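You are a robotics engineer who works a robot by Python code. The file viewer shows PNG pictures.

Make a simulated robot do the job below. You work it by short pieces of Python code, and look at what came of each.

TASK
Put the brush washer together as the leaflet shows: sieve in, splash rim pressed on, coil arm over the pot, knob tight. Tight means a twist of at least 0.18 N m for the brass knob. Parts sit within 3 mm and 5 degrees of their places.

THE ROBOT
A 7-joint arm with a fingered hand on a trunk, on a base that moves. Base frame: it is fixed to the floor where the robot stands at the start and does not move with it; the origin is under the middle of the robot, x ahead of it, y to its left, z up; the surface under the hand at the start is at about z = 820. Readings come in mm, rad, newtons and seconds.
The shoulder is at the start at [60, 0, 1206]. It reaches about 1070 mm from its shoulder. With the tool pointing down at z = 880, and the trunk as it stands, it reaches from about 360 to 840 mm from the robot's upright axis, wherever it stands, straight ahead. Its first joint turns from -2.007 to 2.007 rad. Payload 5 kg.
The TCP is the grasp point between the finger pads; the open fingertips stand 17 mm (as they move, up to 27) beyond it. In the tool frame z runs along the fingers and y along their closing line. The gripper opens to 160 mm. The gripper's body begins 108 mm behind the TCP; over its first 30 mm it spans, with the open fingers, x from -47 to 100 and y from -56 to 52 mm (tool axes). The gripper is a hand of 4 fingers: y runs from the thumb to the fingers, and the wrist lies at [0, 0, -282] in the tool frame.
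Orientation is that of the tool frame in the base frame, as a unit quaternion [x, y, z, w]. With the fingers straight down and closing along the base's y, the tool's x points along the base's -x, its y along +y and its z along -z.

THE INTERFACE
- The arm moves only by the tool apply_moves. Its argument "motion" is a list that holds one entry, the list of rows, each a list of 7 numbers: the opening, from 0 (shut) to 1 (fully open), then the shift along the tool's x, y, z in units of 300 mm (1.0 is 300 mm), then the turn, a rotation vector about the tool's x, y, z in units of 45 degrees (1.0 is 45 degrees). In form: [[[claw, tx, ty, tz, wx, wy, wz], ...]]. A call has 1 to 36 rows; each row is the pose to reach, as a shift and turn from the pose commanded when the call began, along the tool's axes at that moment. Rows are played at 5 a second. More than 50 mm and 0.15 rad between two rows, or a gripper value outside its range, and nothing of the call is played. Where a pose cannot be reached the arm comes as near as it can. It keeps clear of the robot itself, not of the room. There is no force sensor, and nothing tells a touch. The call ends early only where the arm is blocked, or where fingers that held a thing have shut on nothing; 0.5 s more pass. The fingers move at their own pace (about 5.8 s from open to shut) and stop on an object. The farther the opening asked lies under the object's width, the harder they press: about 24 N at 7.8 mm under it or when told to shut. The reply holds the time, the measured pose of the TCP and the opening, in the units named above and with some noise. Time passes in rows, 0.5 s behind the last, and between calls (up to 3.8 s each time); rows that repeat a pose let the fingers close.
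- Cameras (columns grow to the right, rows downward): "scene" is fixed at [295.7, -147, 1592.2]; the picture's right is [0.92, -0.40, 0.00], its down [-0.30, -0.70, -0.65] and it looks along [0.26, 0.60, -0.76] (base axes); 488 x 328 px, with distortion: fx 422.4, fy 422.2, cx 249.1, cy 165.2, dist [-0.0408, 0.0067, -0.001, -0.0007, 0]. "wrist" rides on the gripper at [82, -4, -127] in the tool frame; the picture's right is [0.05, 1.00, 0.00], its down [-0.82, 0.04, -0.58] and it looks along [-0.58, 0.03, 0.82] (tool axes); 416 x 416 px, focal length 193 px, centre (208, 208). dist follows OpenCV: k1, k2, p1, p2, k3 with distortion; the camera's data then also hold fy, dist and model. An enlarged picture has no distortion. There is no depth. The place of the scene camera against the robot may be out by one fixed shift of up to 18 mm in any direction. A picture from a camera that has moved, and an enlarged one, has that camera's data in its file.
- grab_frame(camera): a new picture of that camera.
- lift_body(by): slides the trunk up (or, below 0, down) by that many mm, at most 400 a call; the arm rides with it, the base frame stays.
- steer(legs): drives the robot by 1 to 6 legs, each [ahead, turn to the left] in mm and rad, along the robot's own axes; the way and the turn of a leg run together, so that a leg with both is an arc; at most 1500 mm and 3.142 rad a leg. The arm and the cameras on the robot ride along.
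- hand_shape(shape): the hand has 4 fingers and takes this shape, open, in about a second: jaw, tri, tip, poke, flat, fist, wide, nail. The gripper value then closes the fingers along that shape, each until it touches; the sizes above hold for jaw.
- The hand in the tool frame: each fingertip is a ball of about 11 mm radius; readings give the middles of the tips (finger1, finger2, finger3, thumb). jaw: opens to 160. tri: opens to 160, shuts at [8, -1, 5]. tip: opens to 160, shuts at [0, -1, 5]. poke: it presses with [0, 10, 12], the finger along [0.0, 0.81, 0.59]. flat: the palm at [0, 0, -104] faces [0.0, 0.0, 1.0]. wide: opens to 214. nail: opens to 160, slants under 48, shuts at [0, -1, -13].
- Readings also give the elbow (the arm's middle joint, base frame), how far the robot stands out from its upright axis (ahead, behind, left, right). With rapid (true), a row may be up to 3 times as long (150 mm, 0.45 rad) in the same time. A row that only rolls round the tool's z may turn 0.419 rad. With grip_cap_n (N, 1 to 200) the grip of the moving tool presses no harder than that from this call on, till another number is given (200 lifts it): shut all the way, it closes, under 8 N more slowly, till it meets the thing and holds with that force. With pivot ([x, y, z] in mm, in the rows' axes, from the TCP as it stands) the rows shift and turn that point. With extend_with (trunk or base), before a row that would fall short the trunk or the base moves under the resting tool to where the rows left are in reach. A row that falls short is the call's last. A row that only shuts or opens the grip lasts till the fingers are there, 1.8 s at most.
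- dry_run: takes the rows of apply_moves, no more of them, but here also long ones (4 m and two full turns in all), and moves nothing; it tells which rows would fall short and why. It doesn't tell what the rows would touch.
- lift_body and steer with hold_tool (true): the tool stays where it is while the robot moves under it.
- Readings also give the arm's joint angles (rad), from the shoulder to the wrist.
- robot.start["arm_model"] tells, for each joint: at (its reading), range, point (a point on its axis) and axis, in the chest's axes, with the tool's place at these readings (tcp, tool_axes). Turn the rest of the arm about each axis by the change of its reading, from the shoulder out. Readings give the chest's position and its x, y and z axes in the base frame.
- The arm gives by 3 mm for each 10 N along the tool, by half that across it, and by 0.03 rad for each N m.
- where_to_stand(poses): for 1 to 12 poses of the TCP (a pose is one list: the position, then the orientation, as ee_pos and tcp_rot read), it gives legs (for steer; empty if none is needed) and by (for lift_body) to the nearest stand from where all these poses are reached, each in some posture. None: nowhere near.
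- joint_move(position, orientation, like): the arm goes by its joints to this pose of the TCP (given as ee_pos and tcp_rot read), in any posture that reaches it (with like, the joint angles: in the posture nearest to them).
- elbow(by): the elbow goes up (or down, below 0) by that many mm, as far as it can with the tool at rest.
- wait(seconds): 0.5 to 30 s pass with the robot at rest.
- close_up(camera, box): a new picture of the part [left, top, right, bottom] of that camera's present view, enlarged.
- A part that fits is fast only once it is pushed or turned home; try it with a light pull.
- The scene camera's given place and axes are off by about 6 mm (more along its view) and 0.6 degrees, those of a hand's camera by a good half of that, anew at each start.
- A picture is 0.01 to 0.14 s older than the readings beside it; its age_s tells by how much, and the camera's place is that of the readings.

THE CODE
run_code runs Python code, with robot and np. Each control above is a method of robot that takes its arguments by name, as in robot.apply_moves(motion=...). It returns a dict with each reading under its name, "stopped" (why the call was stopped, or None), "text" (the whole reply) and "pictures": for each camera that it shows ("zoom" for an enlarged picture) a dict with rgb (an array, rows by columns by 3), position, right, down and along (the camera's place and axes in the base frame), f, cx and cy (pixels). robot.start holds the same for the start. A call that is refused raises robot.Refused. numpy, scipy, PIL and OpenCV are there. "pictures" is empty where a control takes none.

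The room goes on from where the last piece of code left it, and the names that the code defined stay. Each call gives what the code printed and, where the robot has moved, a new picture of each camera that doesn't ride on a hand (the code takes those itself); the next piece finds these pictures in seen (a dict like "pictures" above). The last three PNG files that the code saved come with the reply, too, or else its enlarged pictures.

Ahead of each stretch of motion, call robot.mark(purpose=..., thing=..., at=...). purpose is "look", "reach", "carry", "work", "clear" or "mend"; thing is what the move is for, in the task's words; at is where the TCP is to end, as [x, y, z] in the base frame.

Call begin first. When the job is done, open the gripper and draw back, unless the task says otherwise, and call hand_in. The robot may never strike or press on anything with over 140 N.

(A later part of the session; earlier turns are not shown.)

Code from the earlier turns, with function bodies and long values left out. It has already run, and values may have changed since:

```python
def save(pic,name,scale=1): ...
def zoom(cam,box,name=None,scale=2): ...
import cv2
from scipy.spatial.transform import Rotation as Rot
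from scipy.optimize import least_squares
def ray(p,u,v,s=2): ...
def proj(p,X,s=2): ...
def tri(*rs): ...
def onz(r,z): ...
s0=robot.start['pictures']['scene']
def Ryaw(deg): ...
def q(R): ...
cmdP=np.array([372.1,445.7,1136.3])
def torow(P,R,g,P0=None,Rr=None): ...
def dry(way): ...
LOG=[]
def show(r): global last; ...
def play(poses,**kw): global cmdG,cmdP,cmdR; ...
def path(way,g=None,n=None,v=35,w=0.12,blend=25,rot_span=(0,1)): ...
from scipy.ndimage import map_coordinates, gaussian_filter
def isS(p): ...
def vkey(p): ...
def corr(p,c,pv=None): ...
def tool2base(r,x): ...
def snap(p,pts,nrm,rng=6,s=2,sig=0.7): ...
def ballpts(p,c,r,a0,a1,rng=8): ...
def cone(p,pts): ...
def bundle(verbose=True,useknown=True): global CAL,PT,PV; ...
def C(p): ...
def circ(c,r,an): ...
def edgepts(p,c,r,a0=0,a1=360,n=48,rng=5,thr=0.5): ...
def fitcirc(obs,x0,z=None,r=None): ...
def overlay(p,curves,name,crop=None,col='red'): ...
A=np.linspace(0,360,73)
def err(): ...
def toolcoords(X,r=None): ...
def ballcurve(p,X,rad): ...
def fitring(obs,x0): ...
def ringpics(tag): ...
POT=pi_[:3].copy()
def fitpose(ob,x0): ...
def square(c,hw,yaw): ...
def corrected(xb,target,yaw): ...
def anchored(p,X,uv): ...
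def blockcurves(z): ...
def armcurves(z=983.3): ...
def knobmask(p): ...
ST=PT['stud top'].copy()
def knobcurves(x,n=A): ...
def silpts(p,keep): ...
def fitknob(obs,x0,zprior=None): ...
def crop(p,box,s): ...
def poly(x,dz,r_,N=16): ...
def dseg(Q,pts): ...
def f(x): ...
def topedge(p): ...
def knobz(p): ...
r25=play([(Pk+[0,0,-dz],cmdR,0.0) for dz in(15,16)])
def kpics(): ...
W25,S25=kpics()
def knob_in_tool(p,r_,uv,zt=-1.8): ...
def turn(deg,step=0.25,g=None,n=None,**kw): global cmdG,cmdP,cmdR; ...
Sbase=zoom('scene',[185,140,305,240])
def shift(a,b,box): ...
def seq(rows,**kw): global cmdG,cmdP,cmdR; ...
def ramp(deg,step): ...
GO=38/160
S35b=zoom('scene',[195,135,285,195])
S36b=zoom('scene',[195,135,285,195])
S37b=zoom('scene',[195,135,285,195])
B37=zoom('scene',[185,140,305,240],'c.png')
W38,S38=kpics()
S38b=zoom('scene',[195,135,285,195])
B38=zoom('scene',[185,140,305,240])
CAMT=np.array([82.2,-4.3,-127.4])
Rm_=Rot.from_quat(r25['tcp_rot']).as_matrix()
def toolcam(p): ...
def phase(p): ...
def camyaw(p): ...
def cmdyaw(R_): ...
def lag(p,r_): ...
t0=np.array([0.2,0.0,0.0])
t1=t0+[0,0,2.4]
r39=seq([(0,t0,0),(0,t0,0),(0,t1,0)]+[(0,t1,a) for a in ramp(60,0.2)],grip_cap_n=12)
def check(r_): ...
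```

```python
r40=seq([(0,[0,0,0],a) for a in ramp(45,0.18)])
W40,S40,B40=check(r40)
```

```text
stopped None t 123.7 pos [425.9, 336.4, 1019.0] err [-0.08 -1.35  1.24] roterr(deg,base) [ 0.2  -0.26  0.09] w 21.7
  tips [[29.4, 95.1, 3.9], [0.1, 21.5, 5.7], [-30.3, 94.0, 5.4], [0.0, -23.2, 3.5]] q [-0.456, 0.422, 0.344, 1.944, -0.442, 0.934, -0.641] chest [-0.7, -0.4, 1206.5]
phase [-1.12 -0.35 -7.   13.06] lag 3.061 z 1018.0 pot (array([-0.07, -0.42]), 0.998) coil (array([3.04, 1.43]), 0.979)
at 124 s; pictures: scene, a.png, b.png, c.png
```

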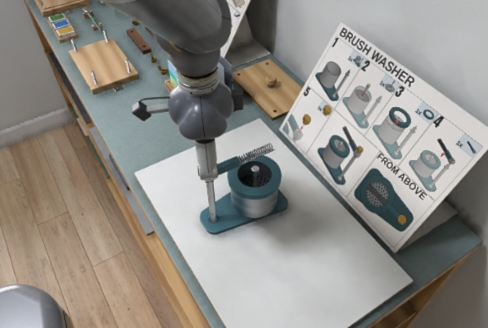

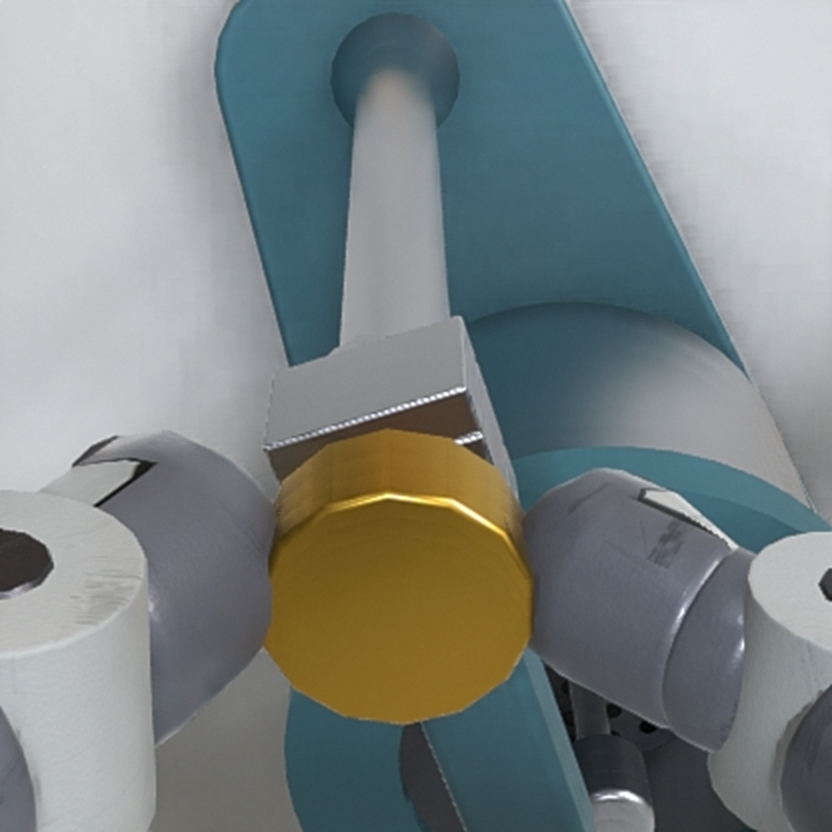

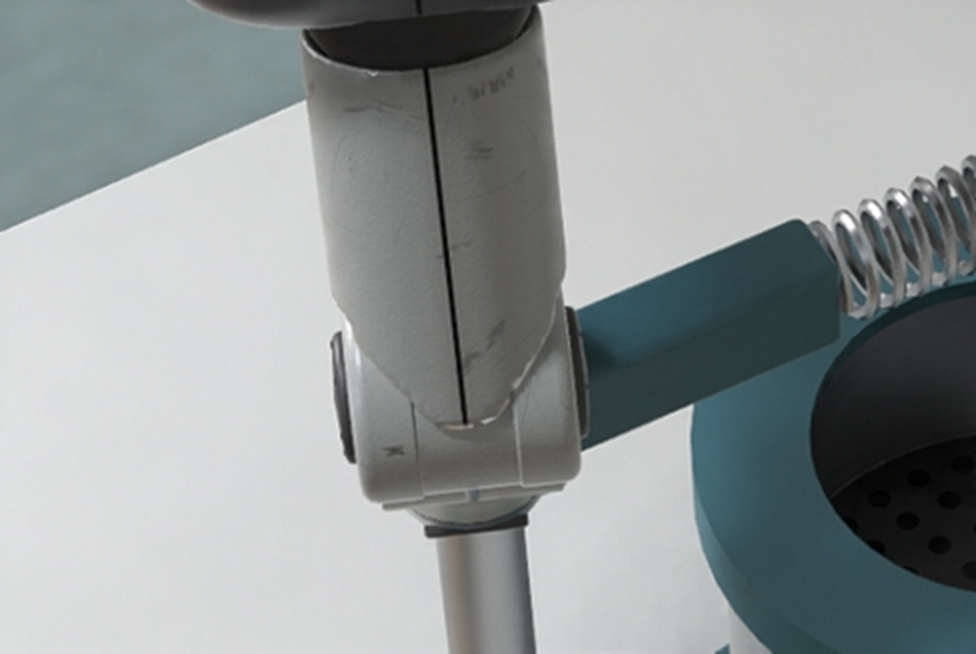

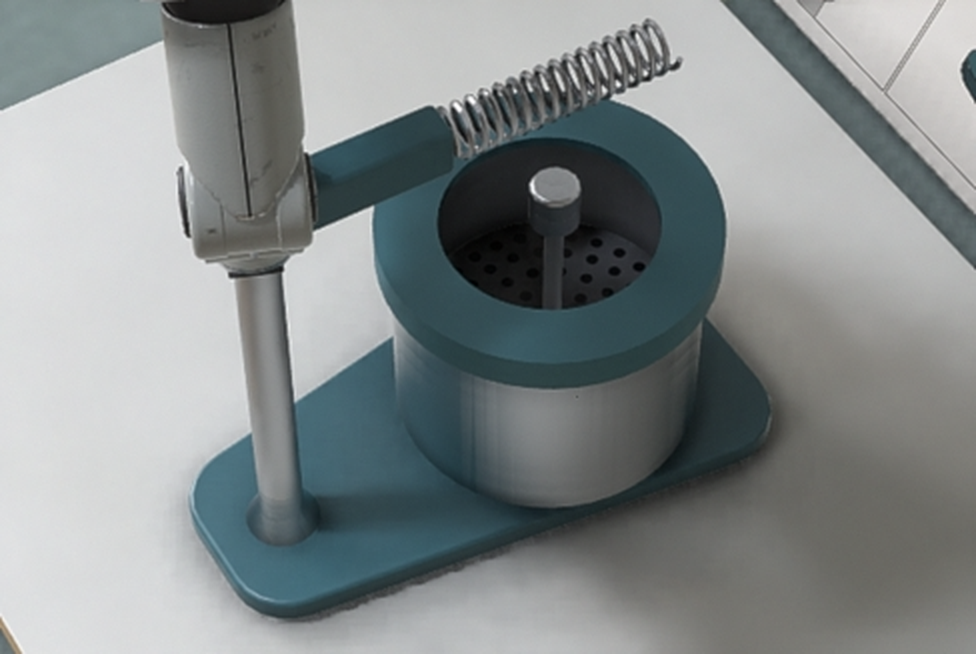

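```python
t1=[0,0,2.2]
r41=seq([(0,t1,0),(0,t1,0)]+[(0,t1,a) for a in ramp(20,0.1)],grip_cap_n=24)
W41,S41,B41=check(r41)
```

```text
stopped None t 125.6 pos [425.9, 337.1, 1017.4] err [-0.5  -0.64  1.84] roterr(deg,base) [ 0.22 -0.07  0.07] w 21.7
  tips [[30.4, 93.9, 3.8], [-0.3, 20.2, 4.6], [-30.5, 95.9, 3.1], [0.0, -23.2, 3.5]] q [-0.511, 0.421, 0.274, 1.939, -0.398, 0.934, -0.332] chest [-1.0, -0.5, 1206.5]
phase [-1.25 -0.38 -7.5  13.26] lag 3.193 z 1018.0 pot (array([ 0.44, -0.53]), 0.996) coil (array([4.47, 2.79]), 0.968)
at 126 s; pictures: scene, a.png, b.png, c.png
```

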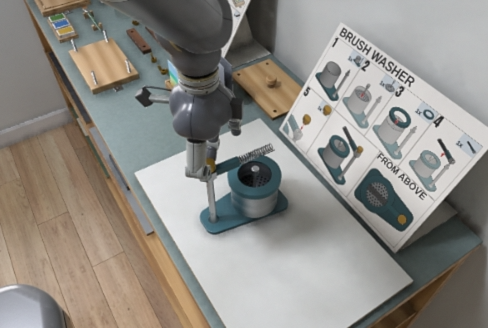

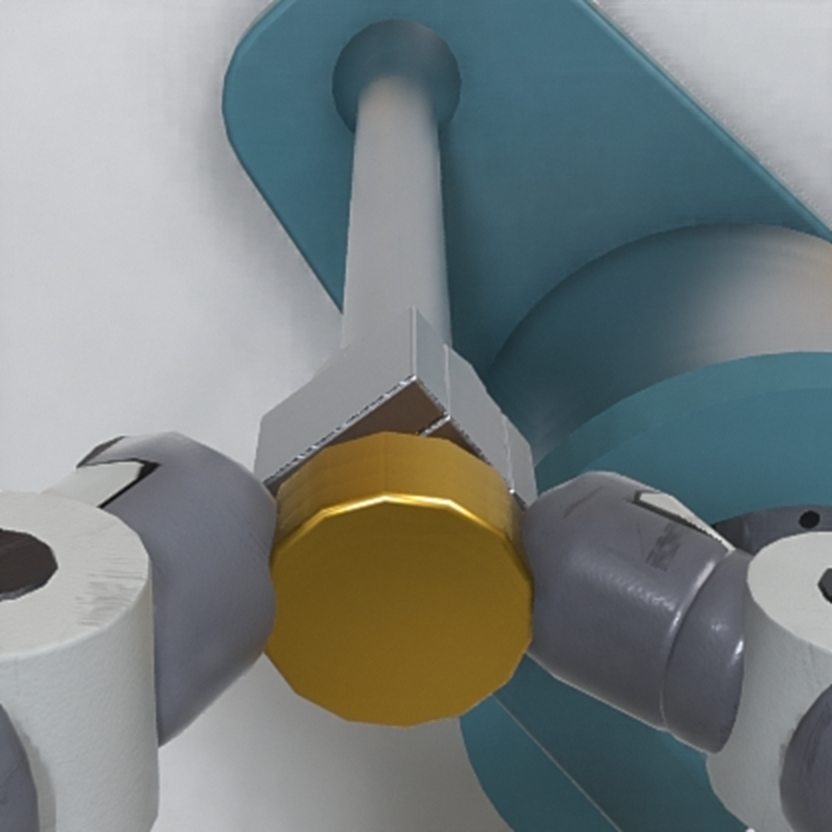

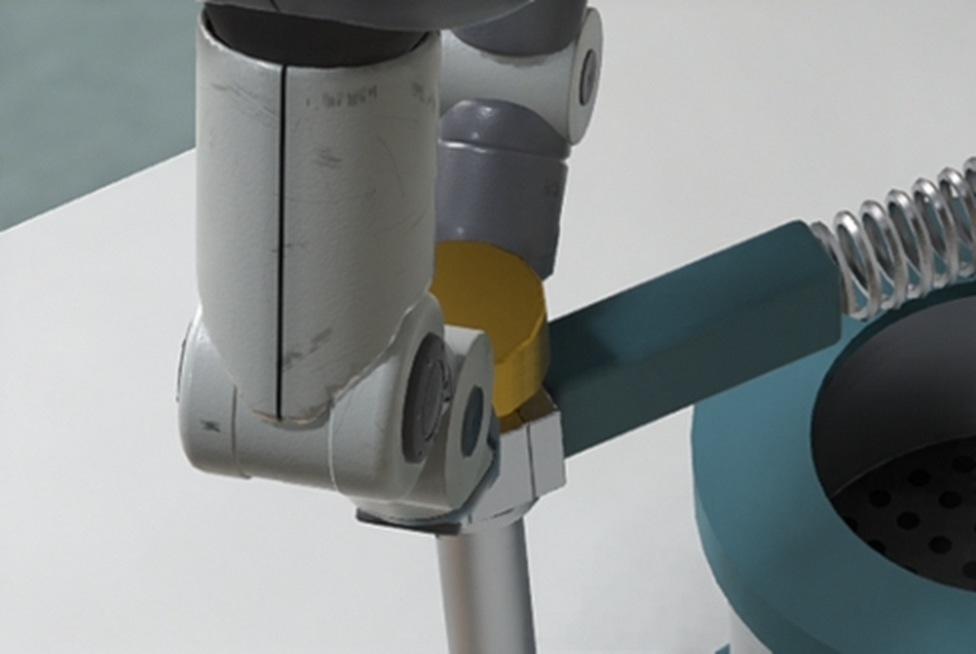

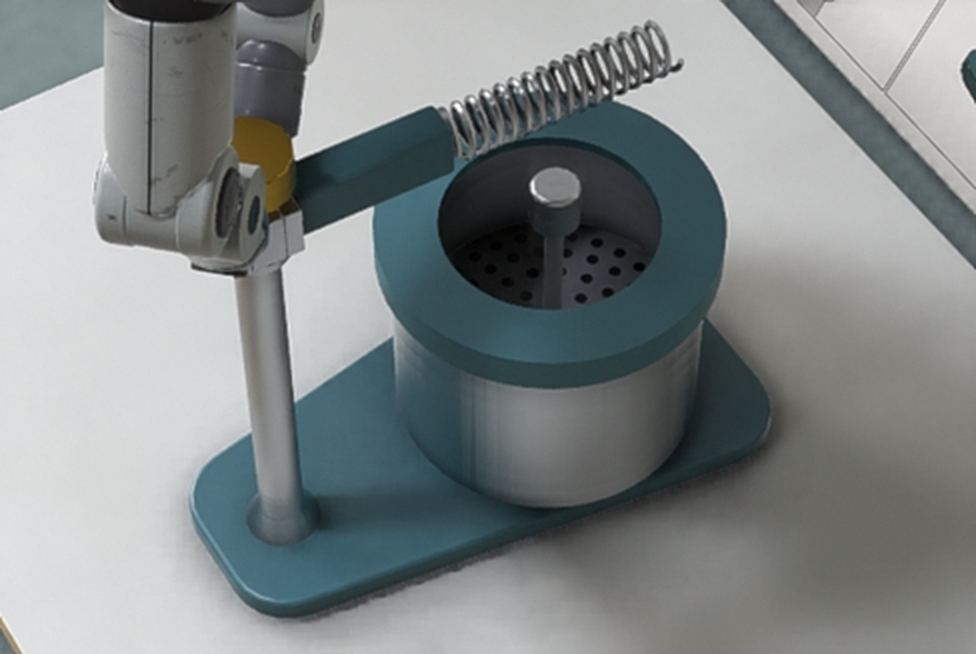

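```python
r42=seq([(0,[0,0,0],a) for a in ramp(25,0.1)])
W42,S42,B42=check(r42)
```

```text
stopped None t 127.2 pos [426.1, 337.2, 1017.2] err [-0.78 -0.33  1.64] roterr(deg,base) [0.31 0.08 0.6 ] w 21.7
  tips [[30.4, 93.9, 3.8], [-0.3, 20.2, 4.6], [-30.5, 95.9, 3.1], [0.0, -23.2, 3.5]] q [-0.581, 0.414, 0.188, 1.939, -0.342, 0.927, 0.054] chest [-0.3, 0.2, 1205.8]
phase [ -1.63  -0.27 -11.68  13.16] lag 3.561 z 1021.11 pot (array([ 0.14, -0.02]), 0.999) coil (array([6.08, 4.53]), 0.962)
at 127 s; pictures: scene, a.png, b.png, c.png
```

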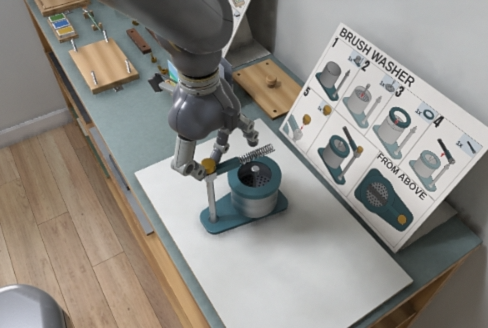

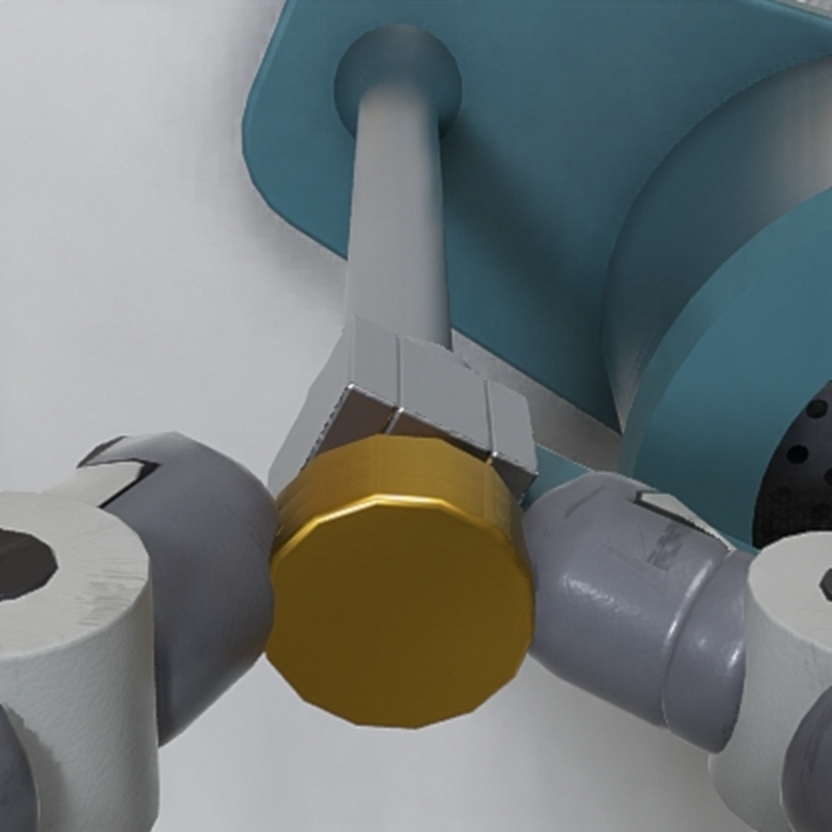

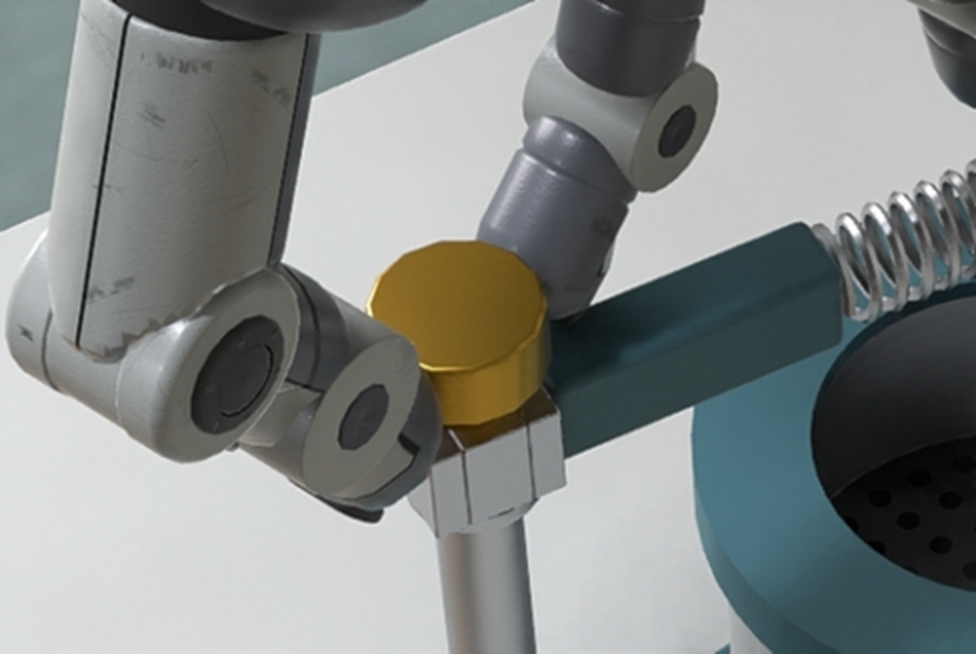

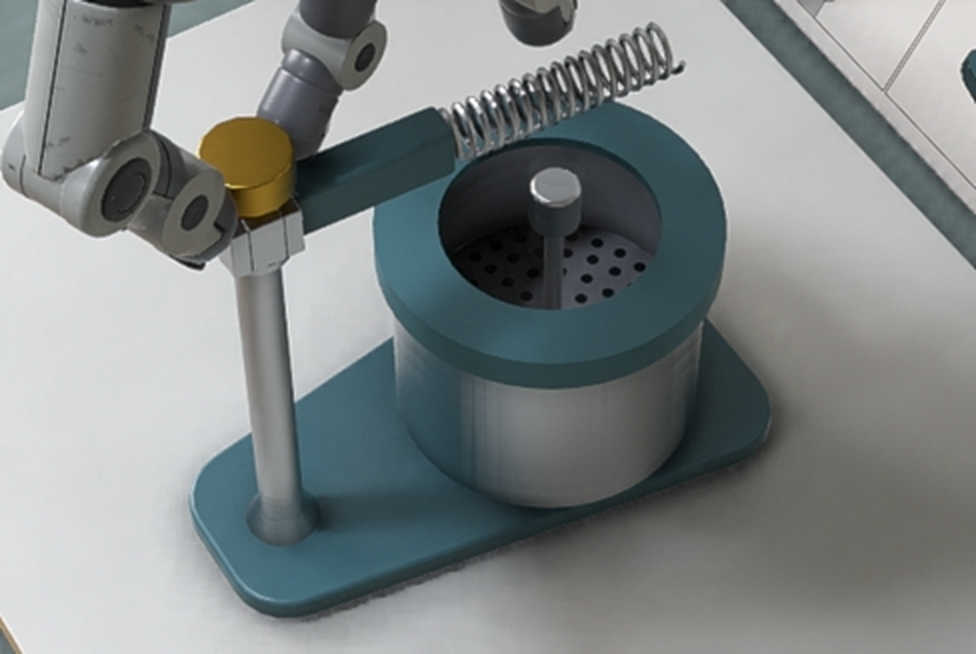

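```python
w42=robot.grab_frame(camera='wrist')['pictures']['wrist']
robot.mark(purpose='clear',thing='brass knob',at=[426.5,337.5,1019.5])
r43=seq([(GO,[0,0,-3],0),(GO,[0,0,-4],0),(44/160,[0,0,-4],0)])
W43,S43,B43=check(r43)
w43=robot.grab_frame(camera='wrist')['pictures']['wrist']
print('knob still?',shift(S42,S43,[440,300,560,440]))
overlay(w43,armcurves(ST[2]-25),'a.png')
```

```text
stopped None t 128.7 pos [428.2, 336.9, 1019.6] err [ 1.32 -0.63  0.04] roterr(deg,base) [0.31 0.08 0.09] w 45.5
  tips [[30.0, 121.2, -11.1], [-0.5, 32.2, 6.1], [-30.2, 124.2, -13.9], [0.0, -34.7, 4.7]] q [-0.581, 0.412, 0.187, 1.937, -0.342, 0.932, 0.059] chest [0.0, 0.5, 1206.4]
phase [ 0.53 -1.83 12.52 12.97] lag 2.953 z 1021.21 pot (array([ 0.6 , -0.35]), 0.996) coil (array([4.9 , 2.83]), 0.96)
knob still? (array([-9.69,  3.27]), 0.841)
at 129 s; pictures: scene, b.png, c.png, a.png
```

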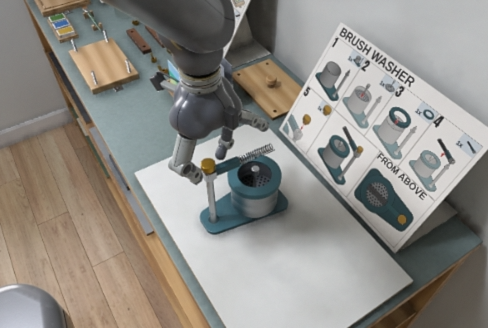

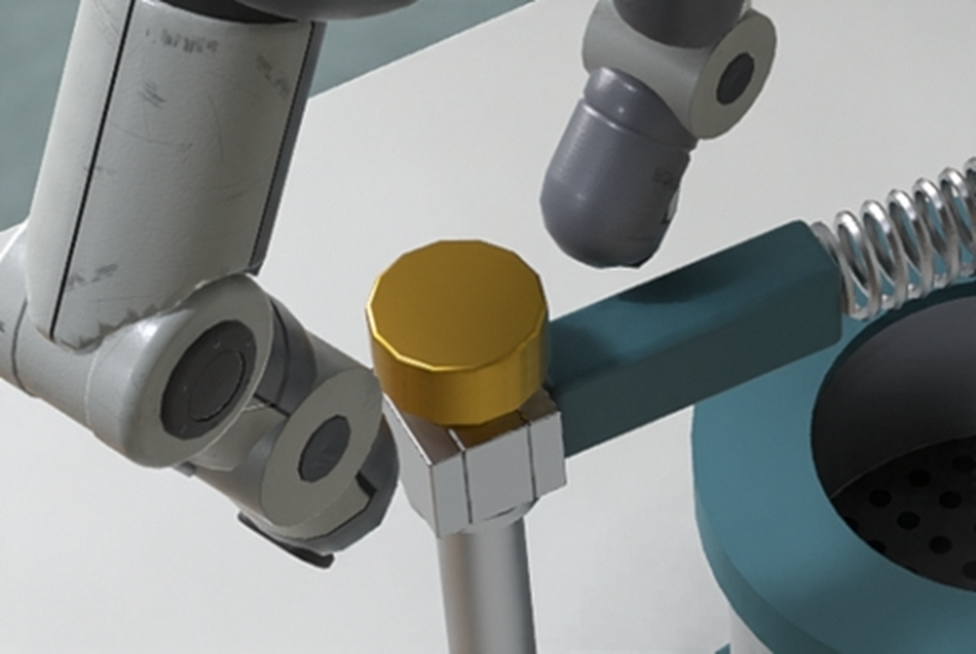

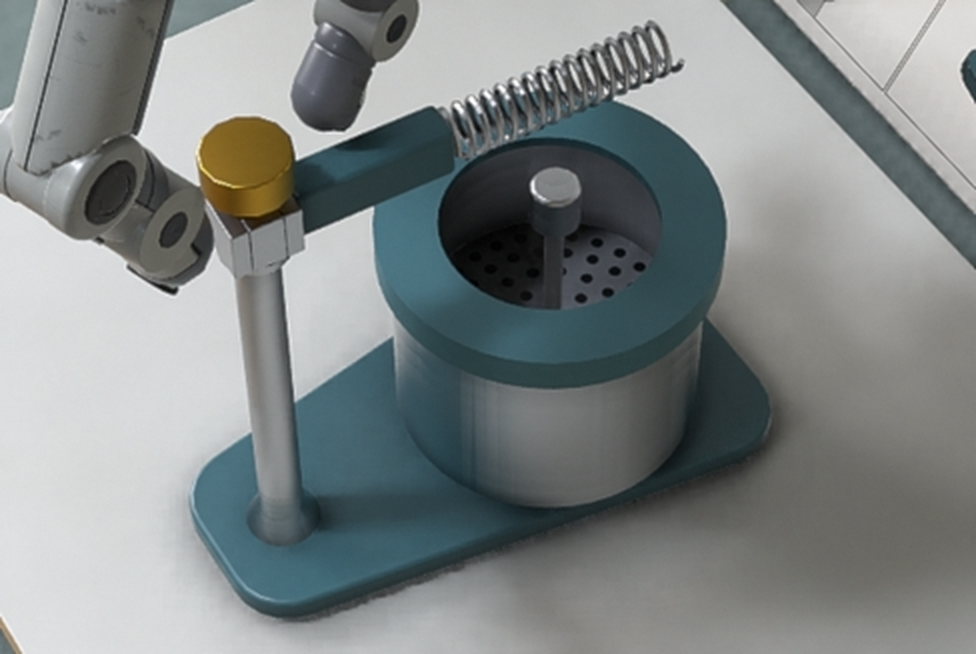

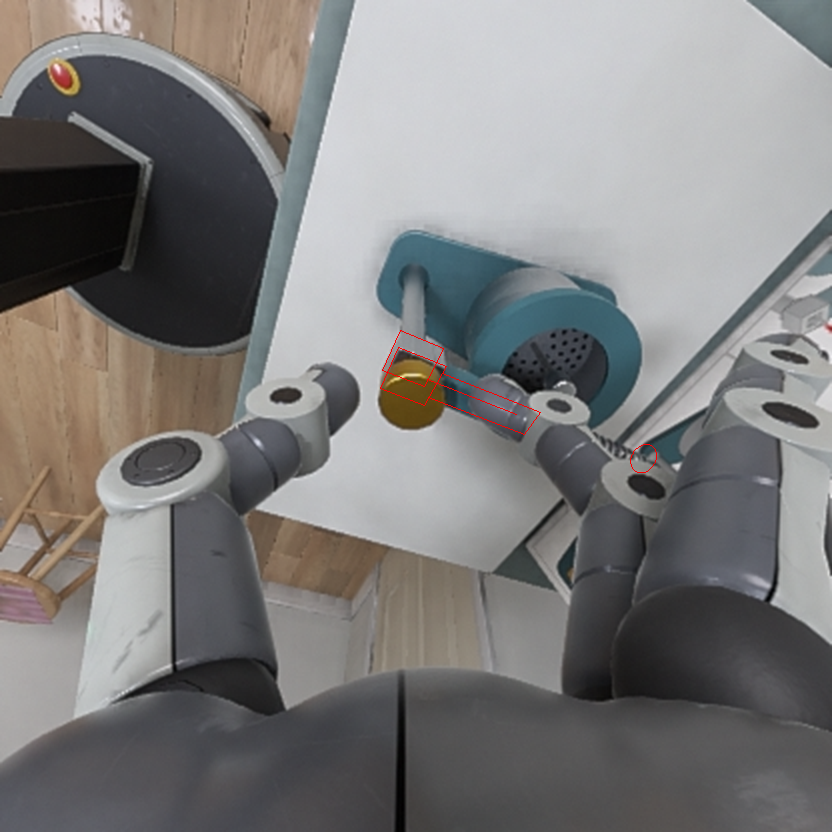

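```python
S43b=zoom('scene',[195,135,285,195])
overlay(S43b,armcurves(ST[2]-25),'a.png')
W43b=zoom('wrist',[180,140,330,290],'b.png')
# independent check of the spring-back from the pictures
g=lambda p: cv2.cvtColor(p['rgb'].astype(np.uint8),cv2.COLOR_RGB2GRAY)
m=np.zeros((416,416),np.uint8);m[:185,:130]=255;m[185:320,:40]=255;m[275:330,145:260]=255
p0=cv2.goodFeaturesToTrack(g(w42),150,0.01,5,mask=m);p1,st,_=cv2.calcOpticalFlowPyrLK(g(w42),g(w43),p0,None)
pc=toolcam(w42);D0=np.array([ray(pc,*(a+0.5),1)[1] for a in p0[st==1]]);D1=np.array([ray(pc,*(a+0.5),1)[1] for a in p1[st==1]])
s=least_squares(lambda x:(Rot.from_rotvec(x).apply(D0)-D1).ravel(),[0,0,0],loss='cauchy',f_scale=0.001);print('turn of the far scene in tool axes, rad',np.round(s.x*1000,1),'mrad')
save(S43b,'c.png',2)
```

```text
turn of the far scene in tool axes, rad [ 1.1  1.4 -9.5] mrad
at 129 s; pictures: a.png, b.png, c.png
```

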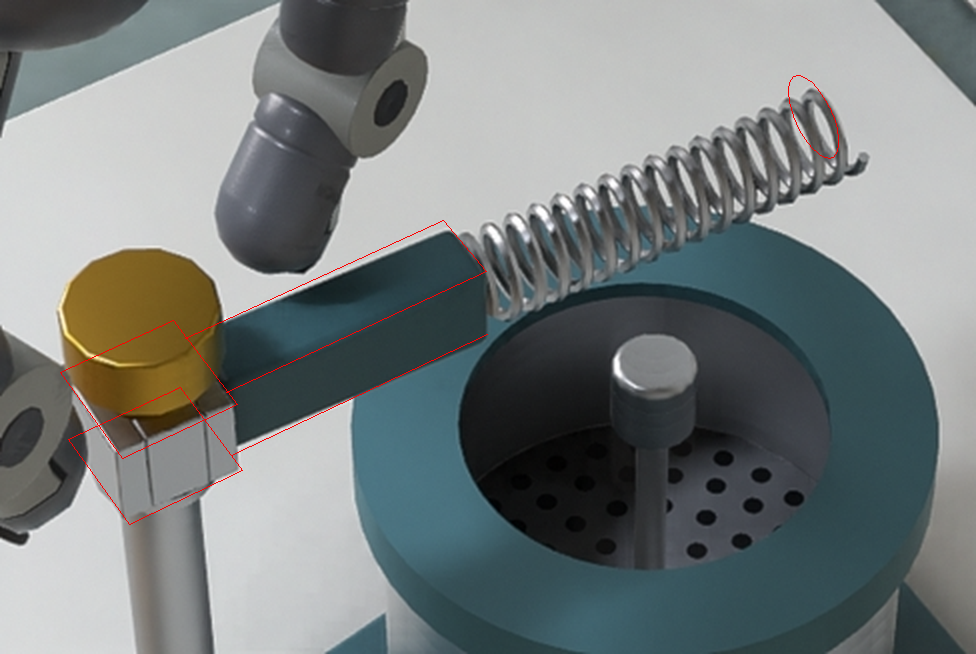

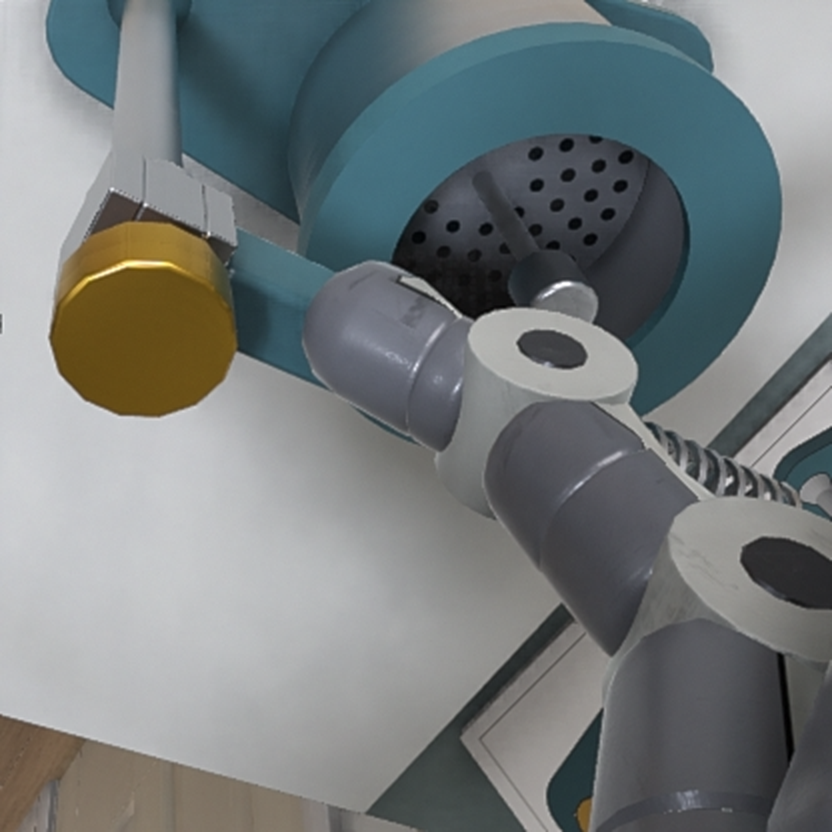

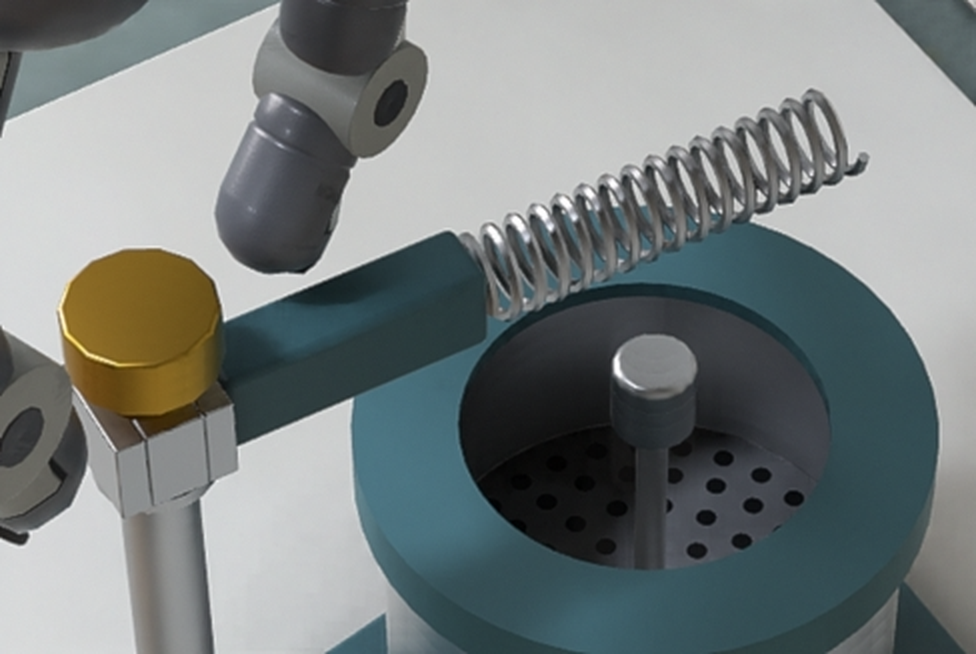

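```python
robot.mark(purpose='clear',thing='brass knob',at=[400,335,1150])
P=cmdP.copy()
ps=path([P+[0,0,65],([400,335,1150],Ryaw(-10))],g=1.0,blend=30,w=0.14,rot_span=(0.25,1))
ps=[(a,b,(44/160 if a[2]<1032 else c)) for a,b,c in ps]
r44=play(ps)
w44=robot.grab_frame(camera='wrist')['pictures']['wrist']
uv=proj(C(w44),[[480,345,940]])[0]/2
W44=zoom('wrist',[uv[0]-75,uv[1]-75,uv[0]+75,uv[1]+75])
c_=np.r_[POT[:2]+(ST[:2]-[425.6,336.25]),927.5]
overlay(W44,armcurves(ST[2]-25)+[circ(c_,55,A),circ(c_,35,A)],'a.png')
S44=zoom('scene',[185,138,320,240],'b.png')
sc=robot.grab_frame(camera='scene')['pictures']['scene']
save(np.vstack([s0['rgb'],sc['rgb']]),'c.png',1.6)
```

```text
stopped None t 131.8 pos [402.0, 336.1, 1149.5] err [ 2.   1.1 -0.5] roterr(deg,base) [ 0.24  0.09 -0.1 ] w 160.5
  tips [[30.3, 124.7, -14.7], [0.0, 90.8, 7.8], [-29.5, 124.5, -15.3], [-0.3, -91.5, 5.7]] q [-0.464, 0.199, 0.349, 1.868, -0.429, 1.278, -0.909] chest [0.0, 0.4, 1206.4]
at 132 s; pictures: scene, a.png, b.png, c.png
```

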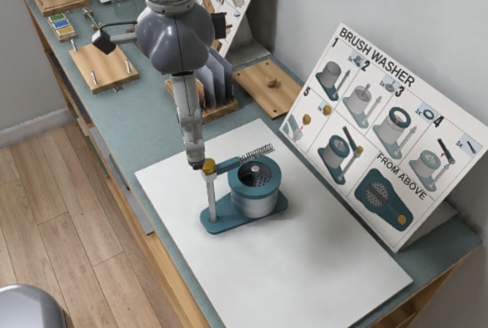

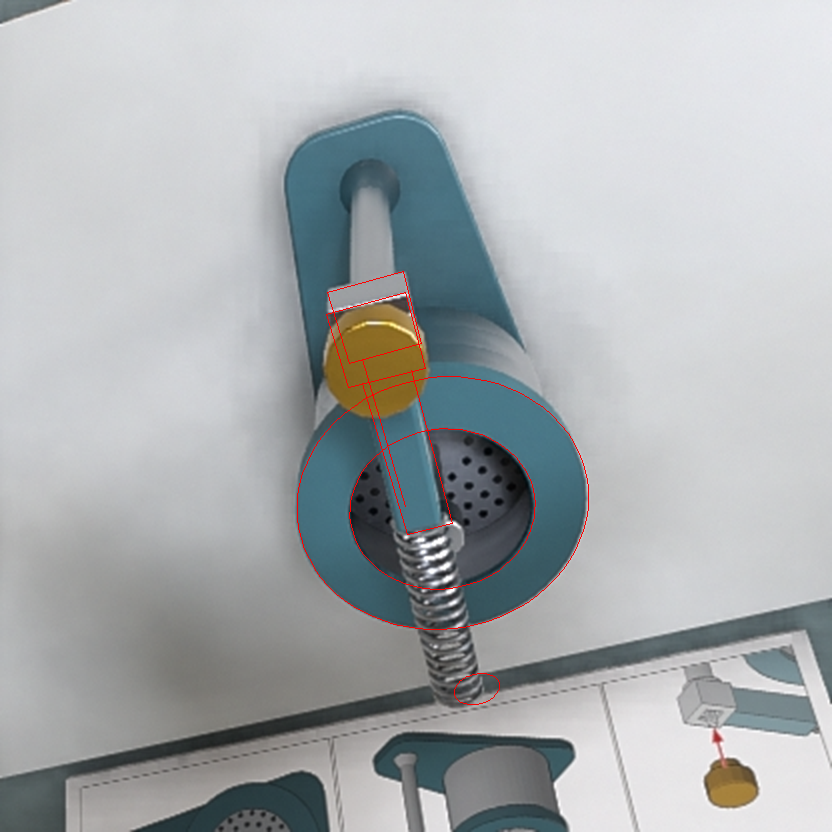

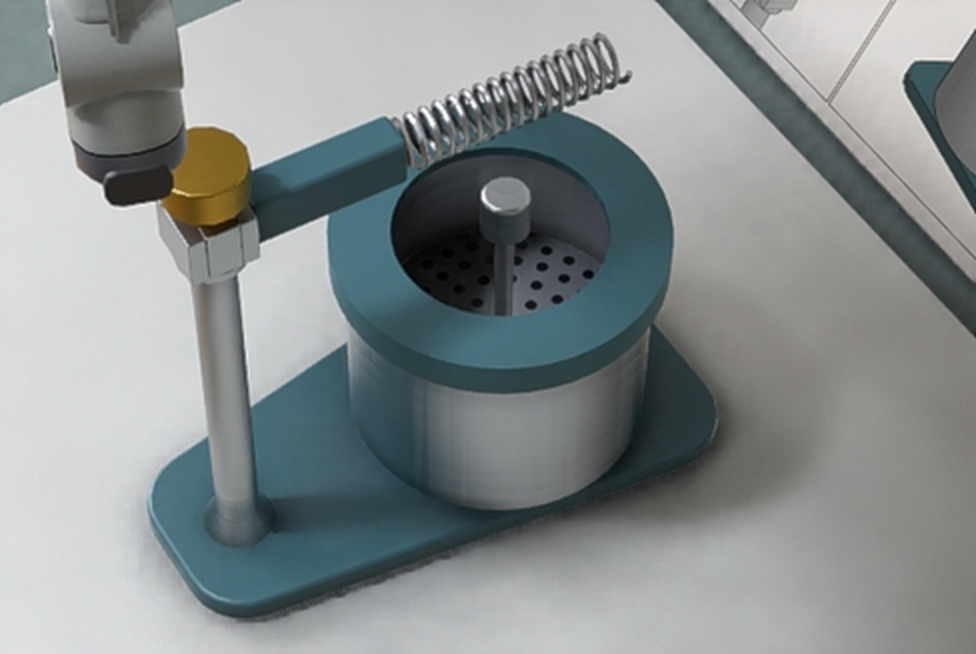

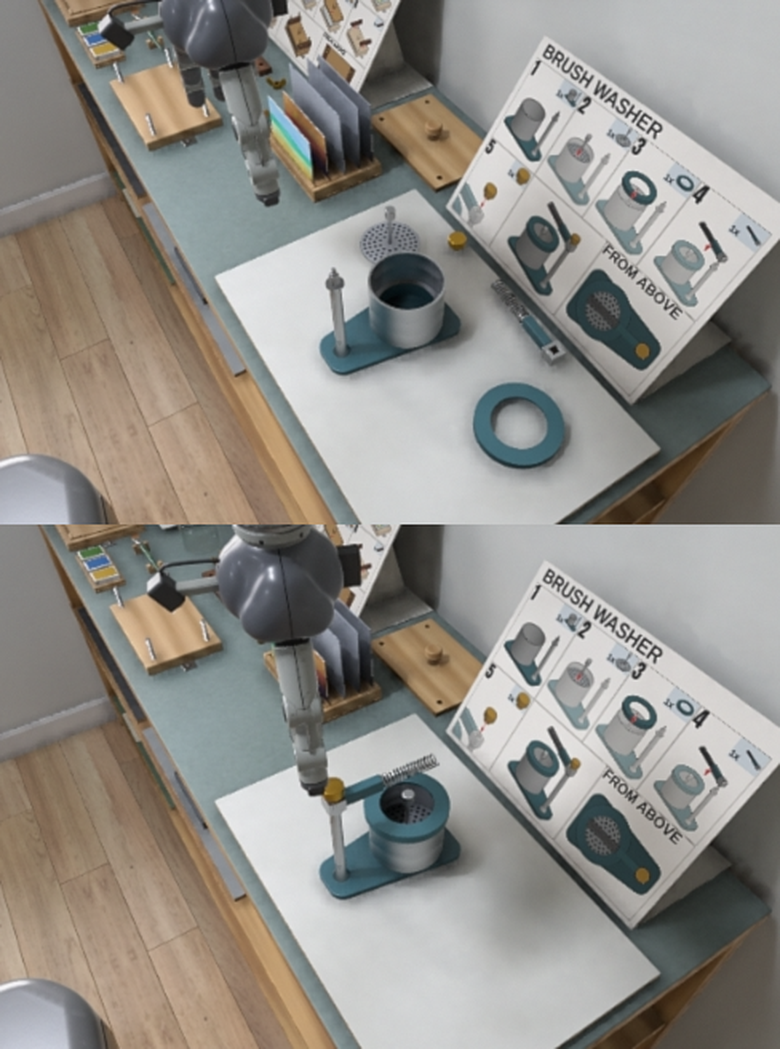

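```python
uv=proj(C(w44),[[470,343,995]])[0]/2
Z=zoom('wrist',[uv[0]-45,uv[1]-45,uv[0]+45,uv[1]+45],'a.png')
rg,e=fitcirc([(W44,edgepts(W44,c_,55,-100,100,rng=4))],np.r_[c_,55],r=55,z=927.5);print('ring',rg,e)
kp=silpts(Z,lambda u,v: True);vv=kp[:,1];kp=kp[vv>vv.max()-0.45*(vv.max()-vv.min())]
kn,e=fitcirc([(Z,kp)],[426,336,1021,13.2],z=1020.8);print('knob',kn,e)
yaw0=np.degrees(np.arctan2(*(rg-kn)[[1,0]]));print('axis to pot',yaw0,np.linalg.norm((rg-kn)[:2]))
# top view of the arm's top plane, in the washer's axes
Rz0=Rot.from_euler('z',yaw0,degrees=True);sx=np.arange(-20,145,1/6);sy=np.arange(20,-20,-1/6)
rows=[]
for zt in(999.8,991.3):
    G=np.stack(np.meshgrid(sx,sy),-1).reshape(-1,2);X=np.r_[kn[:2],zt]+Rz0.apply(np.c_[G,0*G[:,0]]);a=proj(C(Z),X)/2-0.5
    im=np.stack([map_coordinates(Z['rgb'][...,c].astype(float),[a[:,1],a[:,0]],order=1) for c in range(3)],-1).reshape(len(sy),len(sx),3)
    im[120,::2]=[255,0,0]
    for s_ in(0,62,100): im[::4,int((s_+20)*6)]=[255,255,0]
    rows.append(im)
save(np.vstack(rows),'b.png',1)
```

```text
ring [524.98 350.48 927.5   55.  ] 0.1
knob [ 425.81  335.76 1020.8    13.22] 0.1
axis to pot 8.444464426386263 100.25459424286402
at 132 s; pictures: a.png, b.png
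```

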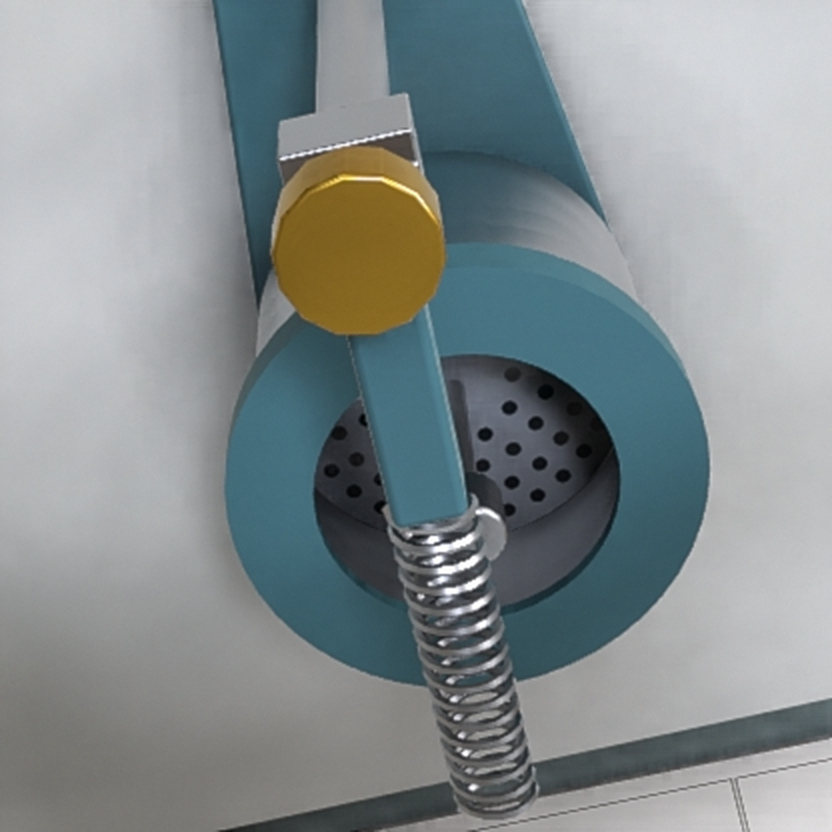

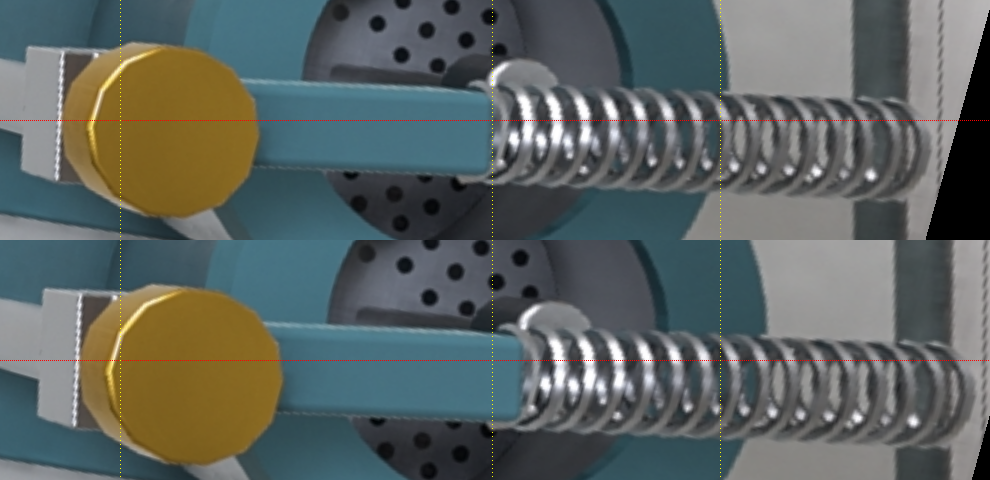

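Request:
hand_in()

```text
Handed in.
```

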